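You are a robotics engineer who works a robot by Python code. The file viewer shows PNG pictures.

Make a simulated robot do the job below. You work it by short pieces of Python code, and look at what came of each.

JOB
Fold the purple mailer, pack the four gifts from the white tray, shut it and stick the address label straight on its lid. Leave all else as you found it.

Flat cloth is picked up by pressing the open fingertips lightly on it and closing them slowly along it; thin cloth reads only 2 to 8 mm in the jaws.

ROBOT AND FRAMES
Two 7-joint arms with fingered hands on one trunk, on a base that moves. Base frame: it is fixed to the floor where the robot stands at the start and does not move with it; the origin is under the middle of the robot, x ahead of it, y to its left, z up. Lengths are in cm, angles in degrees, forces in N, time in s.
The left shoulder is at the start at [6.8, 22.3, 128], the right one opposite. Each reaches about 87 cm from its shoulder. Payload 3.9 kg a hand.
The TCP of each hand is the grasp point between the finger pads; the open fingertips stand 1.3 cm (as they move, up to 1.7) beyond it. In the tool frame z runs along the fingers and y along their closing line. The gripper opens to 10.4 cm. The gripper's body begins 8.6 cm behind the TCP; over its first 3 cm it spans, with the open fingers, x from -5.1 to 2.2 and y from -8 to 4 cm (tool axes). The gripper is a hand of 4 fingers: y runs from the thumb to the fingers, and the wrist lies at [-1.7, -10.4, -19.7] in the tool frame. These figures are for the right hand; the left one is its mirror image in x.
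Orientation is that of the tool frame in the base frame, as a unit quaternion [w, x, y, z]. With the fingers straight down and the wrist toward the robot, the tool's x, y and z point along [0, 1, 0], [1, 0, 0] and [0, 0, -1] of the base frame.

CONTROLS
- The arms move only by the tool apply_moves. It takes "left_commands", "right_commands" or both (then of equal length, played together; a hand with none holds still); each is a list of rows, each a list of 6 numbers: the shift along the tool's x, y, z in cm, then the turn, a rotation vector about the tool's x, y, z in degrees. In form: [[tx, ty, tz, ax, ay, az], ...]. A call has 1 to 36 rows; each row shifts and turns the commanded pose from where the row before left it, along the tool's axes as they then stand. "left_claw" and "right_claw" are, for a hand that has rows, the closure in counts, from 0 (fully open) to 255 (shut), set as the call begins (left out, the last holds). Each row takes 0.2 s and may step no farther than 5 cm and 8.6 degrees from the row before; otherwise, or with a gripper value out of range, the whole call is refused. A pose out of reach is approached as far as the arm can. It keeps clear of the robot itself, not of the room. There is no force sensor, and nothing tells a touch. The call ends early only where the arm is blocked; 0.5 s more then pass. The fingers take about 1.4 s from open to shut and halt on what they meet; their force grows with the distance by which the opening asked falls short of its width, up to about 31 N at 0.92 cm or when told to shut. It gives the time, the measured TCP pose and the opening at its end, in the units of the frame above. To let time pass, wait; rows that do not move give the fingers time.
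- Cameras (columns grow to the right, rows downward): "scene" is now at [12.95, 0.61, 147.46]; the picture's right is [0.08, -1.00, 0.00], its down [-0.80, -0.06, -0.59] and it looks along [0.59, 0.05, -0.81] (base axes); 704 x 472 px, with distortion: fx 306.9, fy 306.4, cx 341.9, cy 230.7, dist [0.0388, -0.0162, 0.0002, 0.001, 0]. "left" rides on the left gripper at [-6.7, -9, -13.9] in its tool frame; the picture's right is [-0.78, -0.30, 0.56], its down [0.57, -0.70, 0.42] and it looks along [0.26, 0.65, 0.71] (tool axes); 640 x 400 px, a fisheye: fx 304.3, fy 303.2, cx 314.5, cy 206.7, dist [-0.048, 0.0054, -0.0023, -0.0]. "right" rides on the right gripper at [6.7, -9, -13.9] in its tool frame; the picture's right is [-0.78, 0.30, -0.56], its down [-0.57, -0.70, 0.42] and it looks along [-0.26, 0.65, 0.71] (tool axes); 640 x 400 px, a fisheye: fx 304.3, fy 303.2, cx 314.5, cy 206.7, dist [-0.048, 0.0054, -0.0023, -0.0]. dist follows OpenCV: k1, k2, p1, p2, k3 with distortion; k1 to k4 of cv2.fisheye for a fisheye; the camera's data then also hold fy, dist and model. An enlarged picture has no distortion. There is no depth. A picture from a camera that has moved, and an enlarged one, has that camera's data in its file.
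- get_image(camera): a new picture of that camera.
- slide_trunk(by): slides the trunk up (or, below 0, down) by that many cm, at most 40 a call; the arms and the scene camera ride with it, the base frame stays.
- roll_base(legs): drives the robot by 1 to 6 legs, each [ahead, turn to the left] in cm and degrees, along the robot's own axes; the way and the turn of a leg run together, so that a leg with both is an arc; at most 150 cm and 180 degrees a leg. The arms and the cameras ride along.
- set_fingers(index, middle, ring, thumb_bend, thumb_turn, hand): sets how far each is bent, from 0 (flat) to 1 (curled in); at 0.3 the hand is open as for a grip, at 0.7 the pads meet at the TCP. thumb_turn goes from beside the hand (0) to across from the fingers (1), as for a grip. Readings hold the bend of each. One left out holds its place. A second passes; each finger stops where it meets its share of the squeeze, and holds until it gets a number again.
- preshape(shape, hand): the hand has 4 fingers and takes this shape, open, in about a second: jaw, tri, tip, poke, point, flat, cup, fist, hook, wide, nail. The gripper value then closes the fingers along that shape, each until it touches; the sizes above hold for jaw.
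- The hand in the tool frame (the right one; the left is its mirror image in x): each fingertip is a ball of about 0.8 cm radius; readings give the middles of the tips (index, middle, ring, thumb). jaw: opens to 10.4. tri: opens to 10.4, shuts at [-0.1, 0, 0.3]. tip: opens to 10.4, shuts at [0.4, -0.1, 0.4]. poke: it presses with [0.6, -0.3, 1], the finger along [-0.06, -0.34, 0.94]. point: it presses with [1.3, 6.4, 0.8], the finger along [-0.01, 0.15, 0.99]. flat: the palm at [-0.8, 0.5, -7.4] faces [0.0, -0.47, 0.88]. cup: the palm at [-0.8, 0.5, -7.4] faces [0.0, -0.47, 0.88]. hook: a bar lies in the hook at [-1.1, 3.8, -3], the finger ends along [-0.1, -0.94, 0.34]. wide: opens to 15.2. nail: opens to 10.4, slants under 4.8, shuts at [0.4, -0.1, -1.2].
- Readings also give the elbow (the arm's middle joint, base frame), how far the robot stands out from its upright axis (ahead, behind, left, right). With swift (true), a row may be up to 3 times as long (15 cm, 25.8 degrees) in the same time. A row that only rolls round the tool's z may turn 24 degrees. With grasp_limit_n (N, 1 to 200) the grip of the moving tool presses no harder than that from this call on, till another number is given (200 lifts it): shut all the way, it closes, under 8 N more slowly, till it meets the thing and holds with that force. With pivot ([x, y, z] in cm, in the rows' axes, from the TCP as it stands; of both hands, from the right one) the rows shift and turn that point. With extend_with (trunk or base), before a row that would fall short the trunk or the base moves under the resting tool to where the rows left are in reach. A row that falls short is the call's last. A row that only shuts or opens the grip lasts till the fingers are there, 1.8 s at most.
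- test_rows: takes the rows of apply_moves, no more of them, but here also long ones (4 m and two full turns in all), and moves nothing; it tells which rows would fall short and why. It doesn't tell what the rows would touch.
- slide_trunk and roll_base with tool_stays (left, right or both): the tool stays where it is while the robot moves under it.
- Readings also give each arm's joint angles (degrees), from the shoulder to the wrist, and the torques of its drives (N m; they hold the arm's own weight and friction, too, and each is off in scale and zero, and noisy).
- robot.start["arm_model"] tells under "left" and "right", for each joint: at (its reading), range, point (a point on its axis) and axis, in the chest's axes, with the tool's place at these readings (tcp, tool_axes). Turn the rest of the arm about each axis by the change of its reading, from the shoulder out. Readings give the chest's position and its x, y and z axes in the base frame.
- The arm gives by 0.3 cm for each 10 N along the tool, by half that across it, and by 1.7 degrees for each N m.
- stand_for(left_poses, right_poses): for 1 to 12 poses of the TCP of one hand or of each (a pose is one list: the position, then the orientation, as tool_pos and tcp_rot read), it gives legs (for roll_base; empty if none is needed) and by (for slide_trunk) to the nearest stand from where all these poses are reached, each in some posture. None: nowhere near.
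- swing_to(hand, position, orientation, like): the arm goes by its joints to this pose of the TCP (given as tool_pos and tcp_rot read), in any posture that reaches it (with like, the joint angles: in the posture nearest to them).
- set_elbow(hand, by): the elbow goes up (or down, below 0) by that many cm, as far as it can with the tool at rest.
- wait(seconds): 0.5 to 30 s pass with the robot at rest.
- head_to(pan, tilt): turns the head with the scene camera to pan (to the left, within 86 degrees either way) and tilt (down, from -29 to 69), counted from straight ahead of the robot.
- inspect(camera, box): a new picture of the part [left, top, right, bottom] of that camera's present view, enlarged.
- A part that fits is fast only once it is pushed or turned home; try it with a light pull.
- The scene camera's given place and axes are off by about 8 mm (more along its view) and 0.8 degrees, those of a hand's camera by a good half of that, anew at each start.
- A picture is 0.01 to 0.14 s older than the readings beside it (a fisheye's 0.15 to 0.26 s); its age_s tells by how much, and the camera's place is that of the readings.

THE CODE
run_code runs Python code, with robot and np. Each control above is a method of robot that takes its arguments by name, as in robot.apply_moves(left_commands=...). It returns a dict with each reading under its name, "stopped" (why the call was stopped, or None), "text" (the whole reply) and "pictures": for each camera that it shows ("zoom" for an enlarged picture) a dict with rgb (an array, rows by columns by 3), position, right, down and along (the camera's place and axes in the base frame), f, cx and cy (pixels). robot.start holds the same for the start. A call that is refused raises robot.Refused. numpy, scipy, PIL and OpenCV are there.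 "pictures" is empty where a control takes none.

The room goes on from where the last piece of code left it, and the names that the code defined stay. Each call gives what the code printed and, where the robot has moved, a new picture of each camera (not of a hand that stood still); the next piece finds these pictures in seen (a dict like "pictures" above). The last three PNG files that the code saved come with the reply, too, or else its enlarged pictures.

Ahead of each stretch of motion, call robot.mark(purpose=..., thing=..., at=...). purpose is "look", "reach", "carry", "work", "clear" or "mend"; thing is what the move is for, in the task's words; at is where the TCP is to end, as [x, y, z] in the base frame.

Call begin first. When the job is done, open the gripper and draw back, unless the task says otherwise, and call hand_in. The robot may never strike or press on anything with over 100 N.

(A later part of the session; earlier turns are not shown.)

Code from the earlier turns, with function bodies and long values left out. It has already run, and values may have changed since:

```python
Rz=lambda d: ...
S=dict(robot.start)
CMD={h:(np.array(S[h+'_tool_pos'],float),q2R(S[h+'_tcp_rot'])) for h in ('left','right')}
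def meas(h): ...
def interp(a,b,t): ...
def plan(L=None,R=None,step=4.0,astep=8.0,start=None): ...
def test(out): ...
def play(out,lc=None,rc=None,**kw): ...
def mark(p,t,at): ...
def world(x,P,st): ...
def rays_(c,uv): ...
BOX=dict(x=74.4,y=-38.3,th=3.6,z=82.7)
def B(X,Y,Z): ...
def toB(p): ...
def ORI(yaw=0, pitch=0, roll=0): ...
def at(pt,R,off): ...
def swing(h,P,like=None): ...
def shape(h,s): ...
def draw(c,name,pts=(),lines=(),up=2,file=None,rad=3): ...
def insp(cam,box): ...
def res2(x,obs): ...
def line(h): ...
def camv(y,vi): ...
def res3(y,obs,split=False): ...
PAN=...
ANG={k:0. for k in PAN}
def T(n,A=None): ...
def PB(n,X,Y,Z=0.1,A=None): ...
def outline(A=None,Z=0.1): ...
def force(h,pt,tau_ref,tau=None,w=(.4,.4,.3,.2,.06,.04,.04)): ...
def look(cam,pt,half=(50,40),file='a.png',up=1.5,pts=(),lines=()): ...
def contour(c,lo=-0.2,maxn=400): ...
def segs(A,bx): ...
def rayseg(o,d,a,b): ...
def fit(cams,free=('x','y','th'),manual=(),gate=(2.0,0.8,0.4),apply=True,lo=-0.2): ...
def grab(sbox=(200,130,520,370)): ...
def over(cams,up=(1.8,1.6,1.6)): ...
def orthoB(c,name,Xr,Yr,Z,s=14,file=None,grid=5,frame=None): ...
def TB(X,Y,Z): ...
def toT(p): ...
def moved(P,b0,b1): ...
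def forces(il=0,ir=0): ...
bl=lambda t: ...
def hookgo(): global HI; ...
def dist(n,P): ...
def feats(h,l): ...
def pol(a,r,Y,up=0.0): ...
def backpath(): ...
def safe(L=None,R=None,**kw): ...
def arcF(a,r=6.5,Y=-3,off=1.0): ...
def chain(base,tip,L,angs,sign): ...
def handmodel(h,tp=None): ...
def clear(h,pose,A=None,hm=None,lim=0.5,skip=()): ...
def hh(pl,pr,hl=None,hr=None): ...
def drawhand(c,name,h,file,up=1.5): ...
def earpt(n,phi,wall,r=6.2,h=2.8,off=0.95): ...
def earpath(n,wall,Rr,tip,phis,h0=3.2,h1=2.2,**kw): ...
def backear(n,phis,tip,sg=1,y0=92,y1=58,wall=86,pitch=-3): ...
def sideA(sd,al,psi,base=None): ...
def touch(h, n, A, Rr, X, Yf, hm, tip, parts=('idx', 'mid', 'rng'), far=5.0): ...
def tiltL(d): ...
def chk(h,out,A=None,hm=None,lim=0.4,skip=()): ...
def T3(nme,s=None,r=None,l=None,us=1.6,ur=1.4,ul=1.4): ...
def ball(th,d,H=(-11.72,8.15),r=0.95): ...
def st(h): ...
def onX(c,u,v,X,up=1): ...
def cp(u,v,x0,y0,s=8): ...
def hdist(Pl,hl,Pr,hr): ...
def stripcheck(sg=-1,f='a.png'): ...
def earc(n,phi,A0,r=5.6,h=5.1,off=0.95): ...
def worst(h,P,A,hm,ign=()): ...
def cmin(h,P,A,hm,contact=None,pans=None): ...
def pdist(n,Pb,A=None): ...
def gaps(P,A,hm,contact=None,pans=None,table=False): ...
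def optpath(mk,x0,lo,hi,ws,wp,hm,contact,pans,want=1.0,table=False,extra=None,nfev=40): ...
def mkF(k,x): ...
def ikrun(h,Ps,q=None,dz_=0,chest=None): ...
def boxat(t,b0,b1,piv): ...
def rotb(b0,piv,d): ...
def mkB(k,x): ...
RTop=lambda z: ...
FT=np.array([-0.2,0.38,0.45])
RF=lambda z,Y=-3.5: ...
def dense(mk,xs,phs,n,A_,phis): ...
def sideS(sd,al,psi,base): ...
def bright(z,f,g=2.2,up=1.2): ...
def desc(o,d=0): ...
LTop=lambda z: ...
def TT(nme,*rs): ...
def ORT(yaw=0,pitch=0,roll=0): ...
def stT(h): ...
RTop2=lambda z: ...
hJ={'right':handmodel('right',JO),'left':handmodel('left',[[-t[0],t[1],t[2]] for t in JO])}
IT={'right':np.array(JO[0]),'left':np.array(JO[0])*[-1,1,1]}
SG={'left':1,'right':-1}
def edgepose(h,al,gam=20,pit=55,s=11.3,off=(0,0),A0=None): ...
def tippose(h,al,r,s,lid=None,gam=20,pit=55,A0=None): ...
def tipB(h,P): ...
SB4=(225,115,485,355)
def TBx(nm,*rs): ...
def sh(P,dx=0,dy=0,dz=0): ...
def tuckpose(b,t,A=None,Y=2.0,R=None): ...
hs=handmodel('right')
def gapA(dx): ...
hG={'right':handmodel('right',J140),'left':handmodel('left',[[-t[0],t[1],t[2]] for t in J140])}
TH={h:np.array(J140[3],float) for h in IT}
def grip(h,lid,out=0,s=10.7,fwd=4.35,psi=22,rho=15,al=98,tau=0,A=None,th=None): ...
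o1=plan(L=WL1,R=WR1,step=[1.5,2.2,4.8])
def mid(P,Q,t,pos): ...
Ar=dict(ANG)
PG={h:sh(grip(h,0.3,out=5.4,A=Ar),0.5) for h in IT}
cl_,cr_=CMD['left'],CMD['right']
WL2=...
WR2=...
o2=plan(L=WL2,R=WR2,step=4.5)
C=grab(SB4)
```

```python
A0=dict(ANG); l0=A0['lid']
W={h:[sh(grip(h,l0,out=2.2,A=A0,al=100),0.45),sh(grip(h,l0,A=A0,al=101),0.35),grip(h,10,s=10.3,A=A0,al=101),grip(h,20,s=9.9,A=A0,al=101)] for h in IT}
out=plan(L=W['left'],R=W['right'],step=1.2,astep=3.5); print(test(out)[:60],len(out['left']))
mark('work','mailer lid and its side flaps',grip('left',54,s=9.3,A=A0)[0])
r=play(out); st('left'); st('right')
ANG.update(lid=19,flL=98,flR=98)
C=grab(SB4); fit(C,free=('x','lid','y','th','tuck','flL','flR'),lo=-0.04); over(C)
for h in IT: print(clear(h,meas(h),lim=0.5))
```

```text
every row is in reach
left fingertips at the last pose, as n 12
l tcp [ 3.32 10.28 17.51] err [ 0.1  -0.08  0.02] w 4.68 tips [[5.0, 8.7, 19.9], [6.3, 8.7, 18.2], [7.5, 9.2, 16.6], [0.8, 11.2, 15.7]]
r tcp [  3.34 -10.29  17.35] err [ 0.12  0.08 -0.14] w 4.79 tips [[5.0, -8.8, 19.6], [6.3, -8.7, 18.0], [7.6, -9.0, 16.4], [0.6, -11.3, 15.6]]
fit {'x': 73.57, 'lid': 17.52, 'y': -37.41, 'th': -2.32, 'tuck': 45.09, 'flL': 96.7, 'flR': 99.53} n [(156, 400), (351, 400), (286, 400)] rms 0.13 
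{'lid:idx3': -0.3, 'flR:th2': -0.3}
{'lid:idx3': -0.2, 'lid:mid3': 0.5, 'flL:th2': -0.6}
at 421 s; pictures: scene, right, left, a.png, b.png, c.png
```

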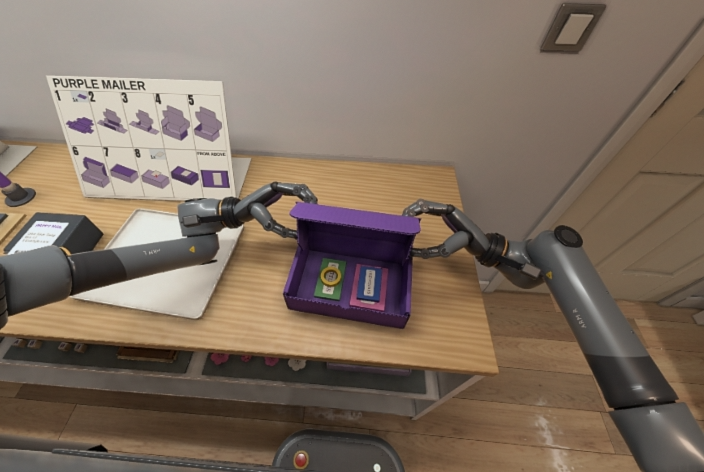

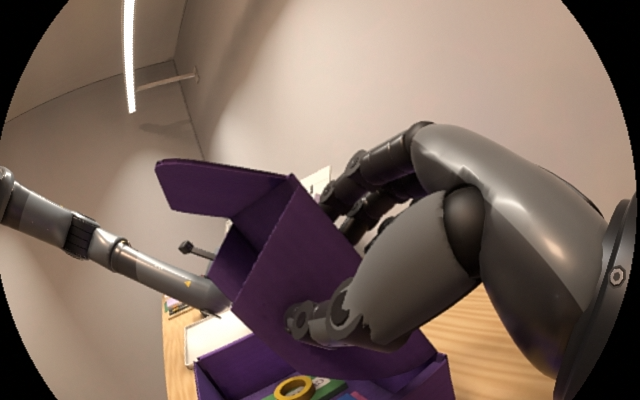

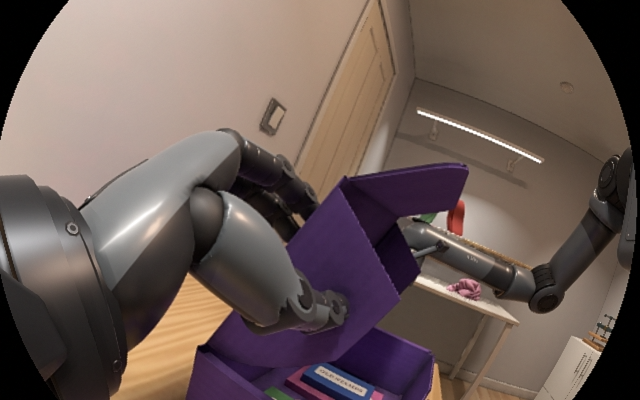

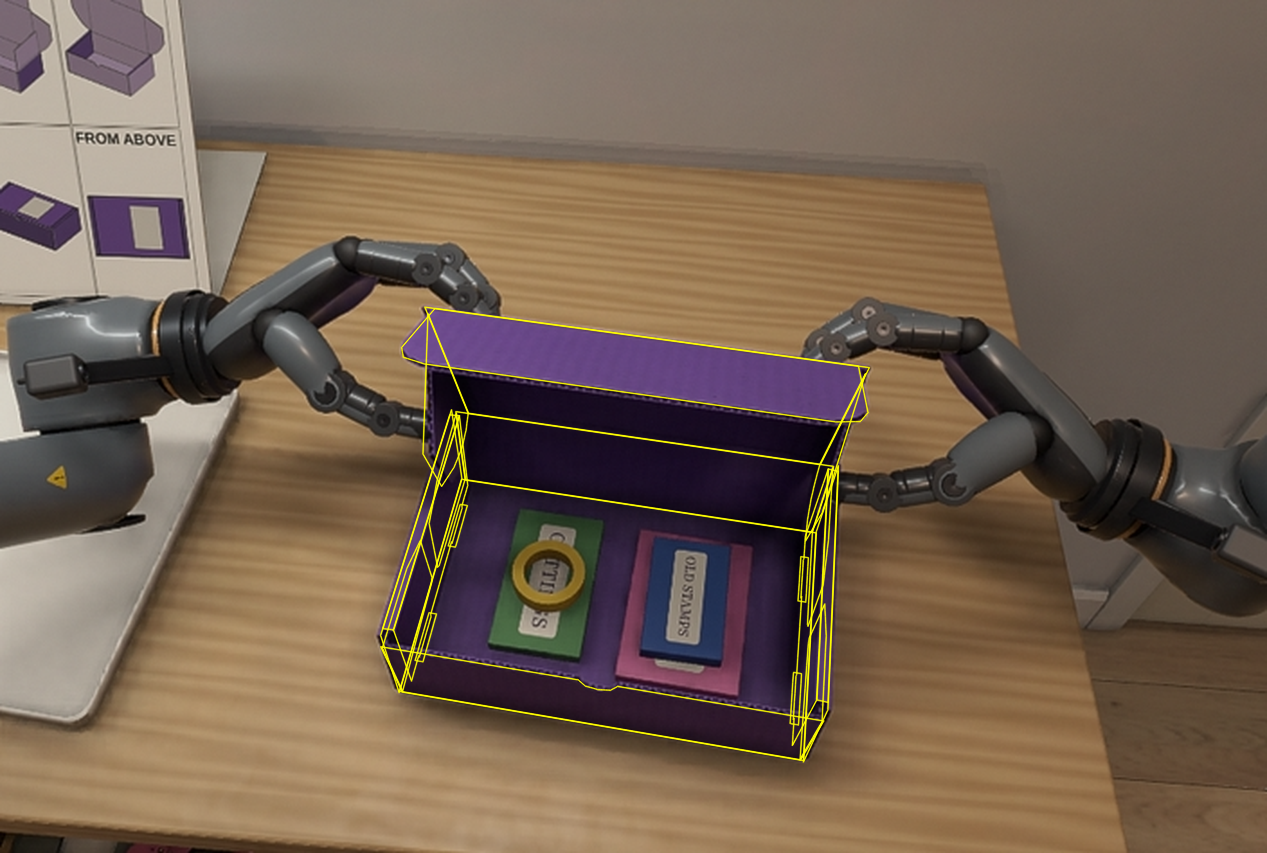

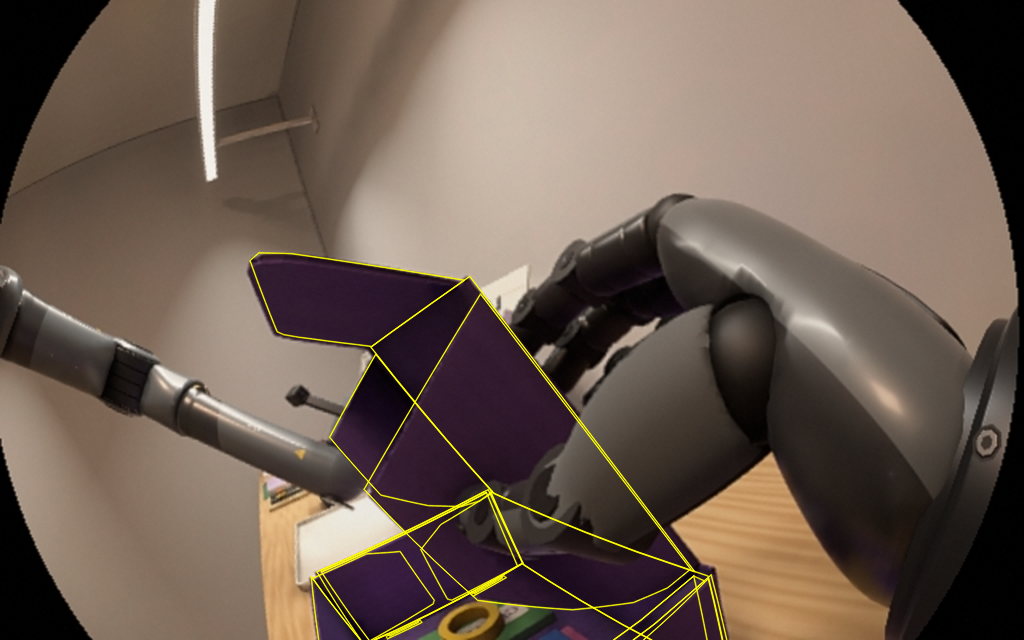

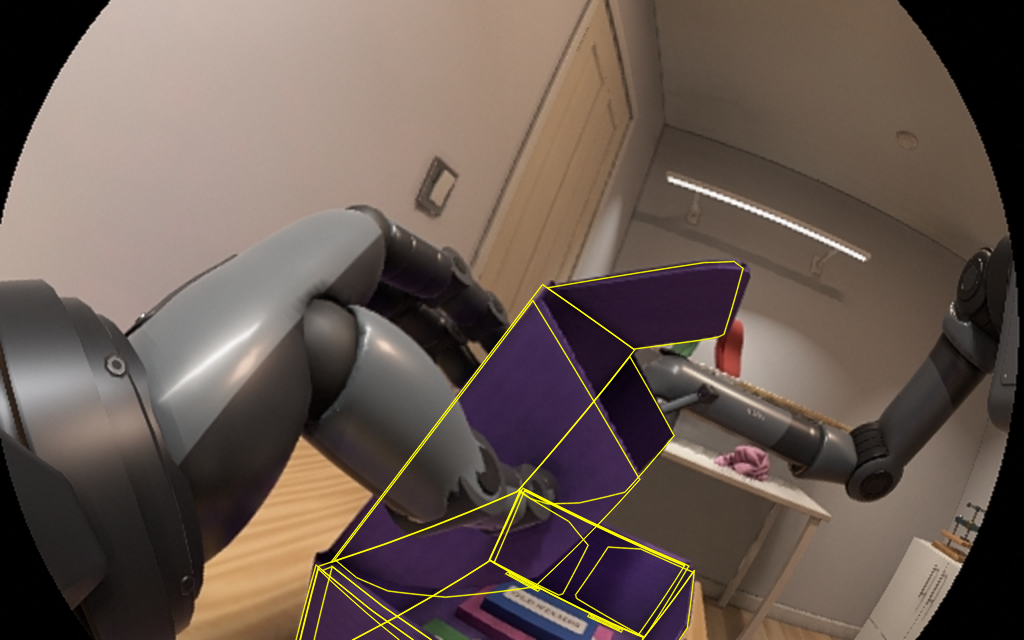

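```python
W={h:[grip(h,31,s=9.7,A=A0,al=100),grip(h,42,s=9.5,A=A0,al=99),grip(h,53,s=9.4,A=A0,al=98)] for h in IT}
for h in IT: print(clear(h,W[h][-1],dict(ANG,lid=52),hG[h],1.0))
safe(L=W['left'],R=W['right'],step=1.2,astep=4); st('left'); st('right')
ANG.update(lid=51,flL=96,flR=96)
C=grab(SB4); fit(C,free=('x','lid','y','th','tuck','flL','flR'),lo=-0.04); over(C)
for h in IT: print(clear(h,meas(h),lim=1.0))
```

```text
{'lid:idx3': -0.1, 'lid:mid3': 0.4, 'SR:th2': 1.0, 'flR:th2': -0.1}
{'lid:idx3': -0.1, 'lid:mid3': 0.4, 'SL:th2': 1.0, 'flL:th2': -0.3}
l tcp [-0.88 10.48 12.92] err [-0.02 -0.12 -0.09] w 4.68 tips [[-0.7, 9.0, 15.9], [1.2, 8.9, 15.1], [3.1, 9.4, 14.4], [-2.1, 11.3, 10.1]]
r tcp [ -0.79 -10.57  12.95] err [ 0.07  0.03 -0.06] w 4.76 tips [[-0.6, -9.1, 15.8], [1.4, -9.0, 15.1], [3.3, -9.3, 14.5], [-2.0, -11.6, 10.0]]
fit {'x': 73.53, 'lid': 51.55, 'y': -37.32, 'th': -2.4, 'tuck': 45.34, 'flL': 96.91, 'flR': 82.15} n [(135, 400), (328, 334), (396, 400)] rms 0.11 
{'lid:idx3': -0.2, 'lid:mid3': 0.5, 'OR:th2': 0.9, 'SR:th2': 0.8, 'IR:th2': 1.0, 'flR:th1': 0.7, 'flR:th2': -0.6}
{'lid:idx3': -0.3, 'lid:mid3': 0.3, 'SL:th1': 1.0, 'SL:th2': 0.9, 'flL:th2': -0.6}
at 423 s; pictures: scene, right, left, a.png, b.png, c.png
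```

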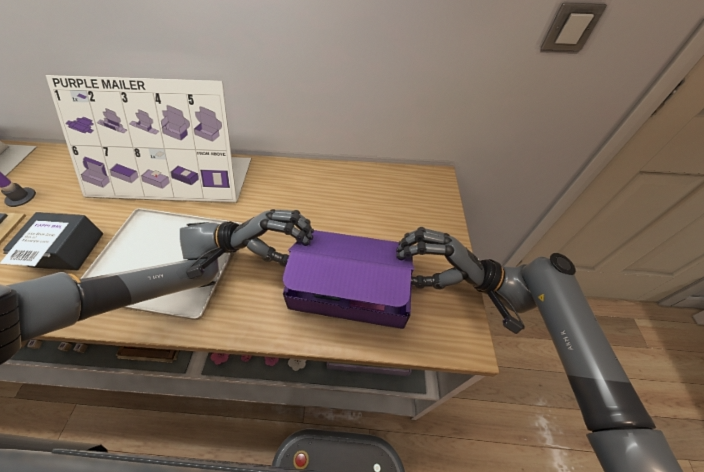

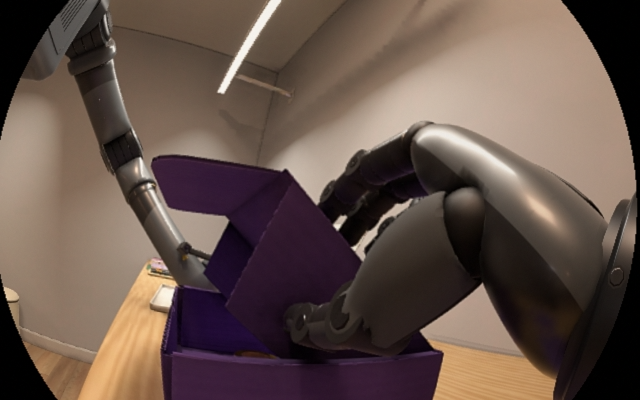

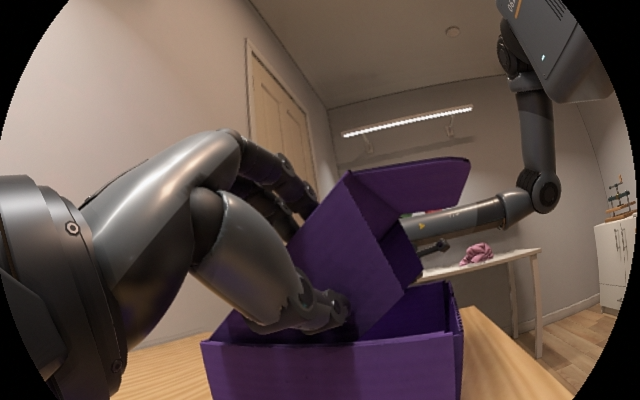

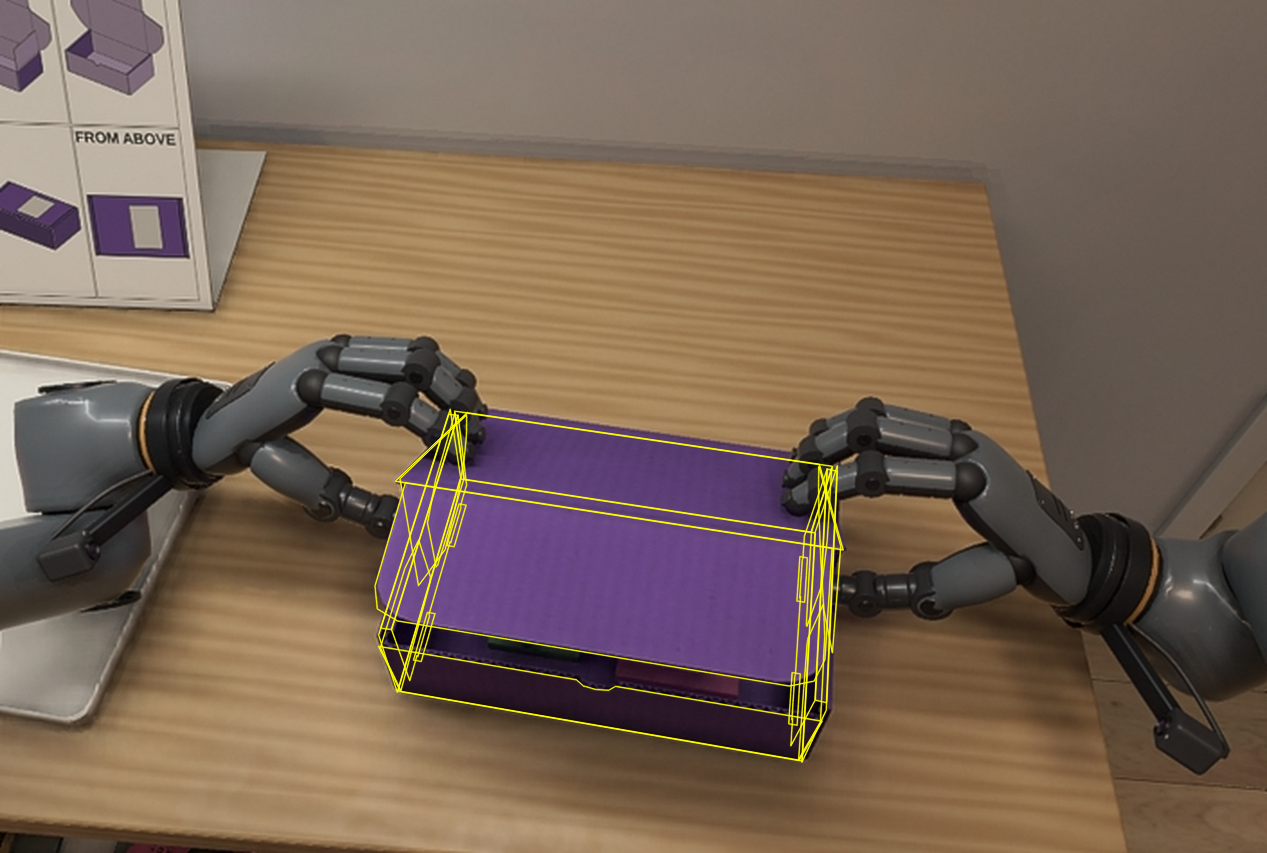

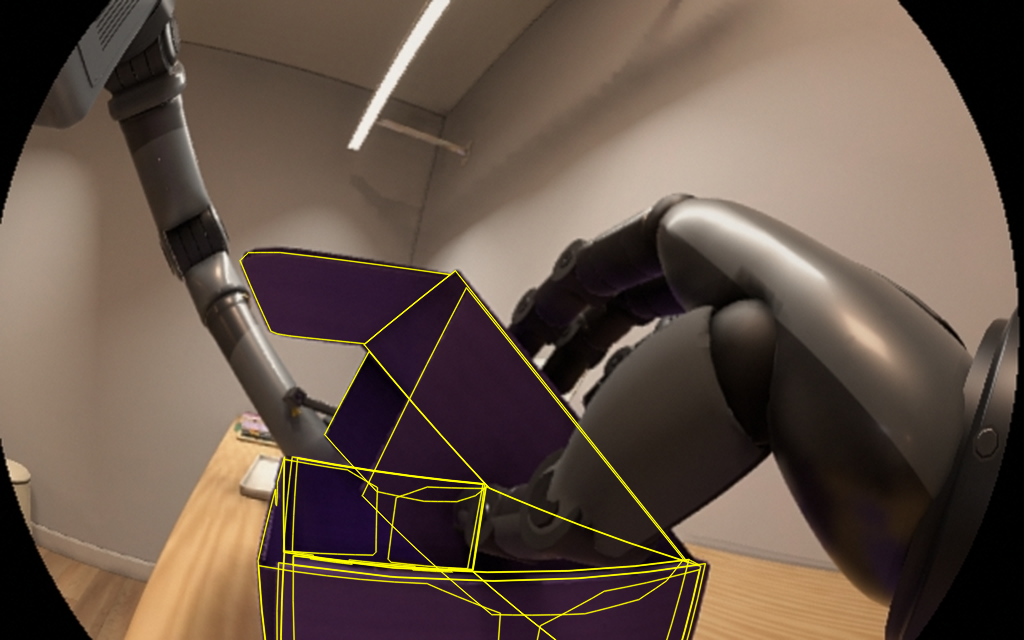

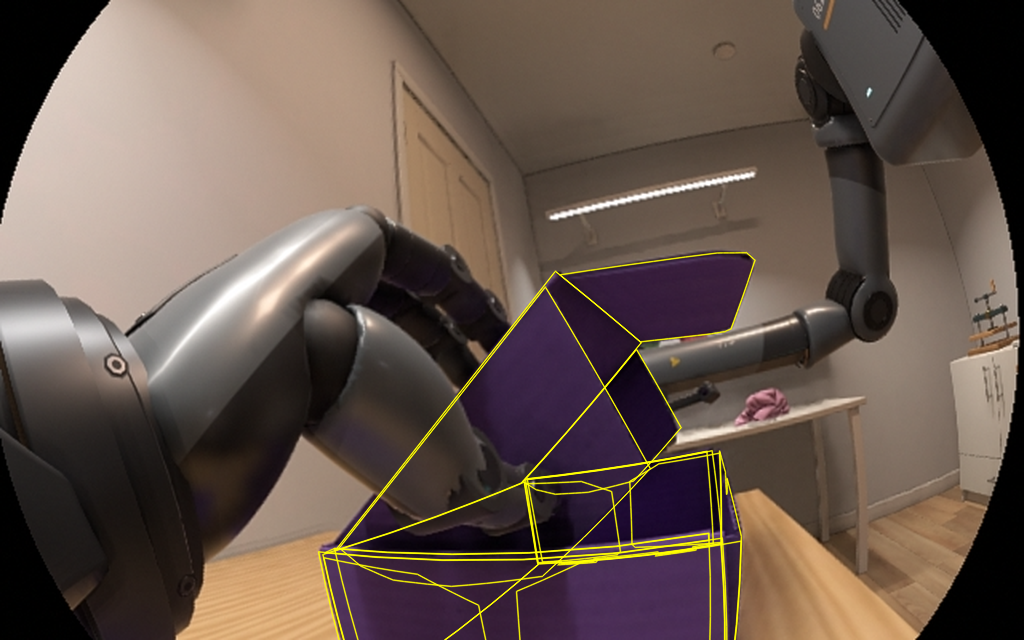

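```python
BOX.update(x=73.6); ANG.update(B=88,lid=52.5,flL=88,flR=88,tuck=45); A0=dict(ANG)
hGl=handmodel('left')
def straddle(e,tau):
    e,tau=np.radians([e,tau]); y=np.array([np.cos(e),0,np.sin(e)]); u=np.array([np.sin(e),0,-np.cos(e)]); z=np.cos(tau)*np.array([0,-1,0.])+np.sin(tau)*u
    return Rz(BOX['th'])@np.c_[np.cross(y,z),y,z]
def thumbon(phi,b,t,e,tau=55,Y=0.0,gap=0):
    A=dict(ANG,lid=180-ANG['B']-phi,tuck=b)
    return at(B(*PB('tuck',31.05+t,Y,-0.9-gap,A)),straddle(e,tau),TH['left']),A
for tau in (45,60):
  Ps=[]
  for phi,b,t,e in ((39.5,45,5.8,12),(39,65,5.5,18),(38,85,5.1,24),(35,100,4.8,26),(24,101,4.6,26),(20,100,4.2,22)):
    P,A=thumbon(phi,b,t,e,tau); Ps.append(P)
    print(tau,phi,b,np.round(toB(P[0]+P[1]@TH['left']),1),'tip',np.round(PB('tuck',38.22,0,0,A),1),clear('left',P,A,hGl,1.5))
  print(ikrun('left',[interp(CMD['left'],Ps[0],t) for t in (0.25,0.5,0.75)]+Ps)[3:])
print(S['left_joint angles'],S['right_joint angles'],np.round(PB('F',-15.75,5,0.2),2))
```

```text
45 39.5 45 [-9.6  0.  18.1] tip [-10.8   0.   17. ] {'lid:mid2': 1.5, 'lid:mid3': 0.1, 'lid:rng2': 0.7, 'lid:rng3': -0.6, 'tuck:idx3': 1.5, 'tuck:mid3': 0.1, 'tuck:rng2': 0.8, 'tuck:rng3': -0.1, 'tuck:th1': 1.1, 'tuck:th2': -0.2}
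45 39 65 [-9.2  0.  16. ] tip [-10.3   0.   14.5] {'lid:idx3': 0.2, 'lid:mid2': 0.7, 'lid:mid3': -0.6, 'lid:rng1': 1.2, 'lid:rng2': 0.0, 'lid:rng3': -0.6, 'tuck:idx3': 0.3, 'tuck:mid2': 1.0, 'tuck:mid3': 0.1, 'tuck:rng1': 1.2, 'tuck:rng2': 1.0, 'tuck:rng3': 0.9, 'tuck:th1': 1.3, 'tuck:th2': -0.2}
45 38 85 [-8.1  0.  14.3] tip [-8.9  0.  12.1] {'lid:idx2': 1.2, 'lid:idx3': -0.0, 'lid:mid2': 0.6, 'lid:mid3': -0.7, 'lid:rng1': 0.8, 'lid:rng2': -0.0, 'lid:rng3': -0.6, 'lid:palm': 1.4, 'tuck:idx2': 1.4, 'tuck:idx3': 0.4, 'tuck:mid3': 1.4, 'tuck:rng1': 0.9, 'tuck:th1': 1.4, 'tuck:th2': -0.2, 'tuck:palm': 1.3}
45 35 100 [-7.4 -0.  12.7] tip [-7.5  0.  10.2] {'lid:idx2': 1.3, 'lid:idx3': 0.0, 'lid:mid2': 0.7, 'lid:mid3': -0.7, 'lid:rng1': 0.6, 'lid:rng2': -0.0, 'lid:rng3': -0.6, 'lid:palm': 0.4, 'tuck:rng1': 0.7, 'tuck:th1': 1.5, 'tuck:th2': -0.2, 'tuck:palm': 0.4}
45 24 101 [-7.9 -0.   9.8] tip [-7.6  0.   7.1] {'F:th2': 1.3, 'lid:idx2': 1.0, 'lid:idx3': -0.4, 'lid:mid2': 0.0, 'lid:mid3': -0.6, 'lid:rng1': 0.6, 'lid:rng2': -0.8, 'lid:rng3': -0.7, 'lid:palm': 0.1, 'tuck:rng1': 0.9, 'tuck:th1': 1.4, 'tuck:th2': -0.2, 'tuck:palm': 0.2, 'flL:palm': 1.1}
45 20 100 [-8.  -0.   9.1] tip [-7.6  0.   6.1] {'F:th1': 1.2, 'F:th2': 0.7, 'lid:idx2': 0.8, 'lid:idx3': -0.5, 'lid:mid1': 1.3, 'lid:mid2': -0.3, 'lid:mid3': -0.8, 'lid:rng1': 0.3, 'lid:rng2': -0.8, 'lid:rng3': -0.7, 'lid:palm': 0.4, 'tuck:rng1': 1.5, 'tuck:th1': 1.4, 'tuck:th2': -0.2, 'tuck:palm': 0.5, 'flL:palm': 1.2}
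[([-1, 57, -49, 141, -5, -33, 91], 0.0, 3, 28), ([-3, 57, -52, 134, -23, -24, 103], 0.0, 10, 29), ([-7, 51, -49, 127, -38, -16, 109], 0.0, 17, 31), ([-9, 47, -46, 122, -44, -12, 111], 0.0, 22, 33), ([-14, 41, -43, 117, -49, -6, 110], 0.0, 27, 35), ([-9, 45, -47, 117, -45, -10, 113], 0.0, 27, 35)]
60 39.5 45 [-9.6  0.  18.1] tip [-10.8   0.   17. ] {'lid:idx3': 1.3, 'lid:mid3': 0.3, 'lid:rng2': 1.3, 'lid:rng3': -0.2, 'tuck:idx3': 1.3, 'tuck:mid3': 0.3, 'tuck:rng2': 1.3, 'tuck:rng3': -0.1, 'tuck:th1': 1.3, 'tuck:th2': -0.2}
60 39 65 [-9.2  0.  16. ] tip [-10.3   0.   14.5] {'lid:idx3': 0.1, 'lid:mid2': 0.9, 'lid:mid3': -0.5, 'lid:rng2': 0.5, 'lid:rng3': -0.8, 'tuck:idx3': 0.1, 'tuck:mid2': 1.1, 'tuck:mid3': 0.0, 'tuck:rng2': 0.9, 'tuck:rng3': 0.3, 'tuck:th2': -0.2}
60 38 85 [-8.1  0.  14.3] tip [-8.9  0.  12.1] {'lid:idx2': 1.2, 'lid:idx3': -0.1, 'lid:mid2': 0.8, 'lid:mid3': -0.6, 'lid:rng2': 0.4, 'lid:rng3': -0.8, 'tuck:idx2': 1.4, 'tuck:idx3': 0.4, 'tuck:mid3': 1.2, 'tuck:rng2': 1.5, 'tuck:th2': -0.2}
60 35 100 [-7.4 -0.  12.7] tip [-7.5  0.  10.2] {'lid:idx2': 1.3, 'lid:idx3': -0.1, 'lid:mid2': 0.9, 'lid:mid3': -0.6, 'lid:rng2': 0.4, 'lid:rng3': -0.8, 'tuck:th2': -0.2}
60 24 101 [-7.9 -0.   9.8] tip [-7.6  0.   7.1] {'F:th2': 1.3, 'lid:idx2': 1.0, 'lid:idx3': -0.5, 'lid:mid2': 0.3, 'lid:mid3': -0.7, 'lid:rng1': 1.5, 'lid:rng2': -0.2, 'lid:rng3': -0.8, 'tuck:th2': -0.2}
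60 20 100 [-8.  -0.   9.1] tip [-7.6  0.   6.1] {'F:th1': 1.4, 'F:th2': 0.7, 'lid:idx2': 0.8, 'lid:idx3': -0.7, 'lid:mid2': 0.0, 'lid:mid3': -0.7, 'lid:rng1': 1.3, 'lid:rng2': -0.5, 'lid:rng3': -0.7, 'tuck:th1': 1.5, 'tuck:th2': -0.2}
[([4, 50, -54, 144, -6, -57, 81], 0.2, 0, 26), ([0, 50, -55, 140, -19, -48, 84], 0.0, 4, 27), ([-3, 48, -55, 134, -31, -40, 90], 0.0, 10, 29), ([-4, 47, -55, 129, -36, -36, 94], 0.0, 15, 30), ([-6, 45, -55, 124, -43, -31, 98], 0.0, 20, 32), ([-3, 47, -57, 125, -36, -34, 97], 0.0, 19, 32)]
[31.3, 52.3, -73.1, 72.2, 8.0, 76.8, 64.1] [-1.3, 26.6, -3.9, 91.9, 131.3, -75.4, -71.2] [-8.5   5.    7.91]
at 423 s; pictures: none, as the robot has not moved
```

```python
def fgap(P,A):
    N,Pm,r=hGl; sel=np.array([n[:3] in('idx','mid','rng','pal') for n in N]); Pb=toB(P[0]+Pm[sel]@P[1].T); g=9
    for n in('lid','tuck'):
        R_,t_=T(n,A); q=(Pb-t_)@R_; d=pdist(n,Pb,A); a=np.array(PAN[n][3]); ins=(q[:,0]>a[:,0].min())&(q[:,0]<a[:,0].max())&(abs(q[:,1])<11)&(q[:,2]>0.1)&(q[:,2]<1.5)
        g=min(g,(np.where(ins,-d,d)-r[sel]).min())
    return g
def solve(phi,b,t,g,tau,Y=0.0,gap=0):
    e=75
    while e>0 and fgap(*thumbon(phi,b,t,e,tau,Y,gap))>g: e-=0.5
    return thumbon(phi,b,t,e,tau,Y,gap)+(e,)
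SEQ=((39.5,47,5.8,1.0),(39,65,5.5,0.7),(38,85,5.1,0.4),(35,100,4.8,0.1),(24,101,4.6,0),(20,100,4.2,0))
for tau in (35,45,55):
  res=[solve(*s,tau) for s in SEQ]; Ps=[r_[0] for r_ in res]; print(tau,[r_[2] for r_ in res])
  print([{k:v for k,v in clear('left',P,A,hGl,0.9).items() if 'idx' not in k and 'mid' not in k} for P,A,e in res][3:])
  W=[sh(CMD['left'],0,3.2,0.3),mid(CMD['left'],Ps[0],0.5,B(-4.5,14,20)),sh(Ps[0],0,3,2.2)]+Ps
  print(test(plan(L=W))[:260].split('\n')[0]); print(ikrun('left',W)[2:])
```

```text
35 [34.0, 47.0, 52.0, 47.0, 53.0, 51.5]
[{'lid:rng1': 0.4, 'lid:rng3': 0.1, 'lid:palm': 0.3, 'tuck:rng1': 0.4, 'tuck:th2': -0.2, 'tuck:palm': 0.3}, {'F:th1': 0.9, 'lid:rng1': 0.3, 'lid:rng3': -0.0, 'lid:palm': -0.0, 'tuck:rng1': 0.3, 'tuck:th2': -0.2, 'tuck:palm': -0.0}, {'F:th1': 0.3, 'F:th2': 0.3, 'lid:rng1': 0.5, 'lid:rng3': -0.0, 'lid:palm': 0.0, 'tuck:rng1': 0.6, 'tuck:th2': -0.2, 'tuck:palm': 0.1}]
every row is in reach
[([-23, 47, -32, 141, 25, -5, 40], 0.0, 3, 30), ([-21, 41, -39, 134, 1, -2, 57], 0.0, 10, 31), ([-24, 35, -38, 124, -11, 15, 57], 0.0, 20, 35), ([-22, 31, -38, 117, -12, 22, 53], 0.0, 27, 38), ([-20, 32, -38, 116, -10, 19, 56], 0.0, 28, 38), ([-21, 28, -38, 108, -11, 29, 50], 0.0, 36, 42), ([-21, 28, -39, 107, -11, 29, 50], 0.0, 37, 42)]
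45 [31.5, 44.5, 52.0, 46.0, 51.5, 49.5]
[{'lid:rng3': 0.1, 'tuck:th2': -0.2}, {'lid:rng3': -0.0, 'tuck:th2': -0.2}, {'F:th1': 0.6, 'F:th2': 0.5, 'lid:rng3': -0.0, 'tuck:th2': -0.2}]
every row is in reach
[([-26, 39, -33, 144, 7, -19, 47], 0.0, 0, 27), ([-22, 39, -41, 136, -16, -15, 66], 0.0, 8, 29), ([-29, 28, -36, 126, -34, 7, 69], 0.0, 18, 32), ([-31, 20, -33, 118, -35, 19, 62], 0.0, 26, 35), ([-28, 22, -34, 117, -34, 13, 67], 0.0, 27, 36), ([-30, 16, -32, 110, -35, 25, 59], 0.0, 34, 39), ([-30, 16, -32, 110, -34, 23, 60], 0.0, 34, 39)]
55 [28.0, 42.0, 52.5, 44.5, 49.5, 47.0]
[{'lid:rng3': 0.1, 'tuck:th2': -0.2}, {'lid:rng3': -0.0, 'tuck:th2': -0.2}, {'F:th1': 0.8, 'F:th2': 0.6, 'lid:rng3': -0.0, 'tuck:th2': -0.2}]
every row is in reach
[([-23, 37, -38, 144, -9, -33, 55], 2.4, 0, 25), ([-18, 38, -46, 140, -23, -32, 69], 0.0, 4, 26), ([-31, 26, -39, 129, -50, -5, 77], 0.0, 15, 30), ([-40, 7, -31, 119, -55, 19, 65], 0.0, 25, 34), ([-32, 16, -33, 119, -56, 7, 77], 0.0, 25, 34), ([-39, 3, -28, 112, -57, 23, 66], 0.0, 26, 37), ([-38, 5, -29, 112, -57, 20, 69], 0.0, 28, 37)]
at 423 s; pictures: scene
```

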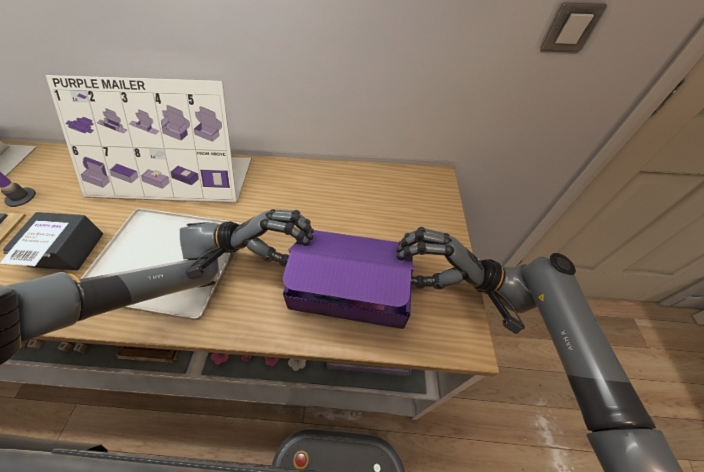

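```python
J105=[[-1.05,3.85,0.4],[1.1,3.9,0.45],[3.25,3.9,0.0],[0,-3.9,0.28]]
hGl=handmodel('left',J105); TH['left']=np.array(J105[3])
for tau in (45,55):
  res=[solve(*s,tau,Y=-1) for s in SEQ]; Ps=[r_[0] for r_ in res]; print(tau,[r_[2] for r_ in res])
  print([{k:v for k,v in clear('left',P,A,hGl,0.9).items()} for P,A,e in res][3:])
  print([list(np.round(toB(P[0]+P[1]@np.array(J105[2])),1)) for P in Ps])
  W=[sh(CMD['left'],0,3.8,0.5),mid(CMD['left'],Ps[0],0.5,B(-4,14.5,21)),sh(Ps[0],0,3,2.2)]+Ps
  print(test(plan(L=W))[:260].split('\n')[0]); print(ikrun('left',W)[2:])
for R_ in (ORI(90,35,10),ORI(90,35,-10),ORI(80,35,0),ORI(100,35,0),ORI(90,35,0)):
    N,Pm,rr=hs; P=at(B(10.0,-1,6.0),R_,FT); print(clear('right',P,None,hs,1.2),ikrun('right',[P]))
```

```text
45 [18.5, 26.0, 28.5, 27.5, 35.5, 35.5]
[{'lid:mid3': 0.7, 'lid:rng3': 0.1, 'lid:palm': 0.8, 'tuck:th2': -0.1, 'tuck:palm': 0.9}, {'lid:mid3': 0.6, 'lid:rng3': -0.0, 'lid:palm': 0.8, 'tuck:th2': -0.1, 'tuck:palm': 0.9}, {'F:th2': 0.5, 'lid:mid3': 0.7, 'lid:rng3': -0.0, 'tuck:th2': -0.1}]
[[-1.5, 1.5, 18.3], [-1.2, 1.5, 17.5], [-0.3, 1.5, 16.1], [0.5, 1.5, 14.5], [-0.3, 1.5, 12.7], [-0.4, 1.5, 12.0]]
every row is in reach
[([-15, 44, -35, 144, 9, -34, 62], 0.8, 0, 27), ([-10, 45, -45, 139, -5, -31, 75], 0.0, 5, 28), ([-12, 44, -46, 132, -24, -19, 86], 0.0, 12, 30), ([-12, 42, -45, 126, -34, -13, 93], 0.0, 18, 32), ([-10, 42, -46, 122, -36, -12, 97], 0.0, 22, 33), ([-23, 26, -36, 114, -49, 6, 91], 0.0, 30, 36), ([-24, 24, -36, 113, -49, 7, 89], 0.0, 31, 37)]
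55 [16.0, 24.0, 26.5, 25.0, 33.0, 33.0]
[{'lid:mid3': 0.5, 'lid:rng3': 0.1, 'tuck:th2': -0.1}, {'lid:mid3': 0.5, 'lid:rng3': -0.0, 'tuck:th2': -0.1}, {'F:th2': 0.5, 'lid:mid3': 0.5, 'lid:rng3': -0.0, 'tuck:th2': -0.1}]
[[-1.6, 1.8, 18.4], [-1.4, 1.8, 17.7], [-0.4, 1.8, 16.3], [0.4, 1.8, 14.5], [-0.4, 1.8, 12.7], [-0.6, 1.8, 12.0]]
every row is in reach
[([-11, 40, -39, 144, 2, -50, 62], 3.1, 0, 26), ([-8, 37, -46, 142, -6, -49, 66], 0.0, 2, 27), ([-11, 40, -49, 136, -21, -36, 74], 0.0, 8, 28), ([-10, 41, -49, 131, -29, -30, 82], 0.0, 13, 30), ([-6, 42, -51, 128, -30, -30, 87], 0.0, 16, 31), ([-19, 31, -43, 119, -50, -13, 90], 0.0, 25, 34), ([-20, 30, -42, 118, -51, -11, 90], 0.0, 26, 34)]
{'B:idx2': 0.0, 'B:idx3': -0.0, 'B:th0': 1.1, 'B:th1': 0.8, 'B:th2': 0.9, 'lid:idx2': 0.1, 'lid:idx3': 0.1, 'lid:th0': 1.1, 'lid:th1': 1.0} [([33, 23, -24, 66, 105, -74, -77], 0.0, 41, 59)]
{'B:idx1': 1.1, 'B:idx2': -0.5, 'B:idx3': -0.4, 'B:th0': -0.4, 'B:th1': -0.5, 'B:th2': 0.2, 'lid:idx1': 0.6, 'lid:idx2': -0.5, 'lid:idx3': -0.2, 'lid:th0': -0.5, 'lid:th1': -0.5, 'lid:th2': 0.8} [([18, 26, -23, 89, 95, -55, -79], 0.0, 49, 53)]
{'B:idx2': -0.2, 'B:idx3': -0.2, 'B:th0': -0.3, 'B:th1': -0.5, 'B:th2': 0.1, 'lid:idx1': 1.1, 'lid:idx2': -0.2, 'lid:idx3': -0.1, 'lid:th0': -0.4, 'lid:th1': -0.5, 'lid:th2': 0.7} [([19, 27, -25, 89, 95, -52, -69], 0.0, 50, 53)]
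{'B:idx2': -0.2, 'B:idx3': -0.2, 'B:th0': 1.1, 'B:th1': 1.0, 'B:th2': 0.9, 'lid:idx1': 1.2, 'lid:idx2': -0.1, 'lid:idx3': -0.1, 'lid:th0': 1.1, 'lid:th1': 1.0} [([33, 22, -23, 67, 104, -76, -85], 0.0, 39, 59)]
{'B:idx2': -0.2, 'B:idx3': -0.2, 'B:th0': 0.2, 'B:th1': 0.2, 'B:th2': 0.5, 'lid:idx1': 1.1, 'lid:idx2': -0.2, 'lid:idx3': -0.1, 'lid:th0': 0.2, 'lid:th1': 0.3, 'lid:th2': 1.1} [([25, 25, -23, 79, 101, -64, -77], 0.0, 48, 56)]
at 423 s; pictures: scene
```

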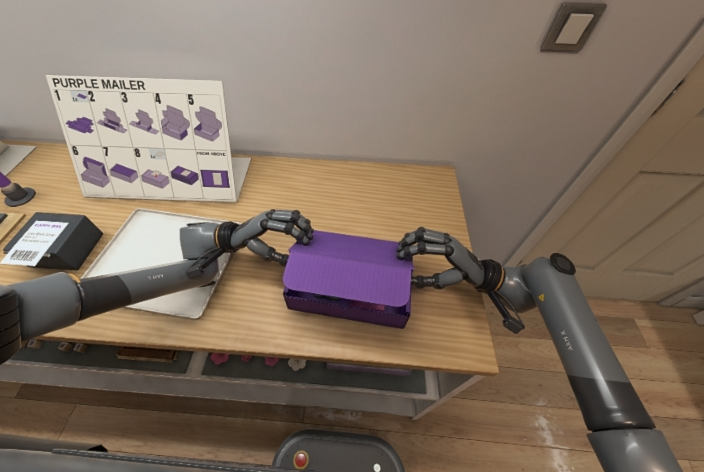

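```python
W={h:[sh(CMD[h],0,SG[h]*1.15,0)] for h in IT}
res=[solve(*s,45,Y=-1) for s in SEQ]; Ps=[r_[0] for r_ in res]
c0=W['left'][0]
WL=[sh(c0,0,3.0,0.8),mid(c0,Ps[0],0.4,B(-2.5,15.8,18.0)),mid(c0,Ps[0],0.85,B(-4.6,10.5,21.3)),sh(Ps[0],0.3,3.5,2.0),sh(Ps[0],0,0,0.9)]
o=plan(L=WL,step=4,start={'left':c0}); chk('left',o,A0,hGl,1.0); print(test({'left':[c0]+o['left']})[:80],len(o['left']))
print([hh(P,W['right'][0],hGl) for P in o['left'][-3:]+Ps[:2]])
```

```text
l 7 {'tuck:th2': 0.8}
l 11 {'tuck:th2': 0.6}
every row is in reach
left fingertips at the last pose, as now bent (base frame) 12
[(15.7, 'idx3', 'idx3'), (12.3, 'idx3', 'idx3'), (8.9, 'idx3', 'idx3'), (8.4, 'idx3', 'idx3'), (7.9, 'idx3', 'idx3')]
at 423 s; pictures: scene
```

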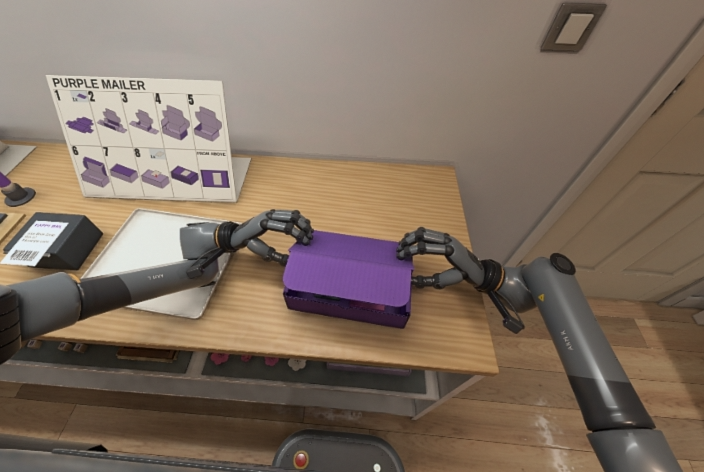

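```python
mark('clear','side flaps of the mailer lid',c0[0])
safe(L=W['left'],R=W['right'],step=0.6)
WL[2]=mid(c0,Ps[0],0.85,B(-4.6,11.0,22.0))
mark('reach','tuck flap of the mailer lid',Ps[0][0])
safe(L=WL,step=4,lc=105); st('left'); st('right'); print(S['left_fingertips'],S['left_joint angles'])
C=grab(SB4); fit(C,free=('x','lid','y','th','tuck'),lo=-0.04); over(C)
for h in IT: print(clear(h,meas(h),lim=1.2))
```

```text
l tcp [-5.85 -0.65 20.14] err [ 0.08  0.15 -0.04] w 5.93 tips [[-2.4, -1.7, 21.7], [-1.8, -0.2, 20.3], [-1.5, 1.7, 19.1], [-9.4, -0.9, 18.7]]
r tcp [ -0.77 -11.81  12.98] err [ 0.11  0.03 -0.03] w 4.67 tips [[-0.6, -10.3, 15.8], [1.4, -10.2, 15.2], [3.3, -10.5, 14.5], [-1.8, -12.7, 10.1]]
[[-1.0, 3.8, 0.42], [1.09, 3.87, 0.44], [3.35, 3.79, -0.02], [-0.01, -3.82, 0.3]] [-13.3, 38.9, -41.8, 141.1, 1.4, -34.7, 63.9]
fit {'x': 73.5, 'lid': 52.68, 'y': -37.4, 'th': -1.64, 'tuck': 43.35} n [(125, 400), (400, 400), (278, 400)] rms 0.15 
{'lid:idx2': 0.9, 'lid:idx3': -0.4, 'lid:mid3': 0.4, 'lid:rng3': 1.1, 'SR:th2': 1.2, 'flR:idx2': 1.0, 'flR:idx3': 0.2, 'flR:mid3': 0.8, 'flR:th2': 0.1}
{'tuck:th2': 0.5}
at 427 s; pictures: scene, right, left, a.png, b.png, c.png
```

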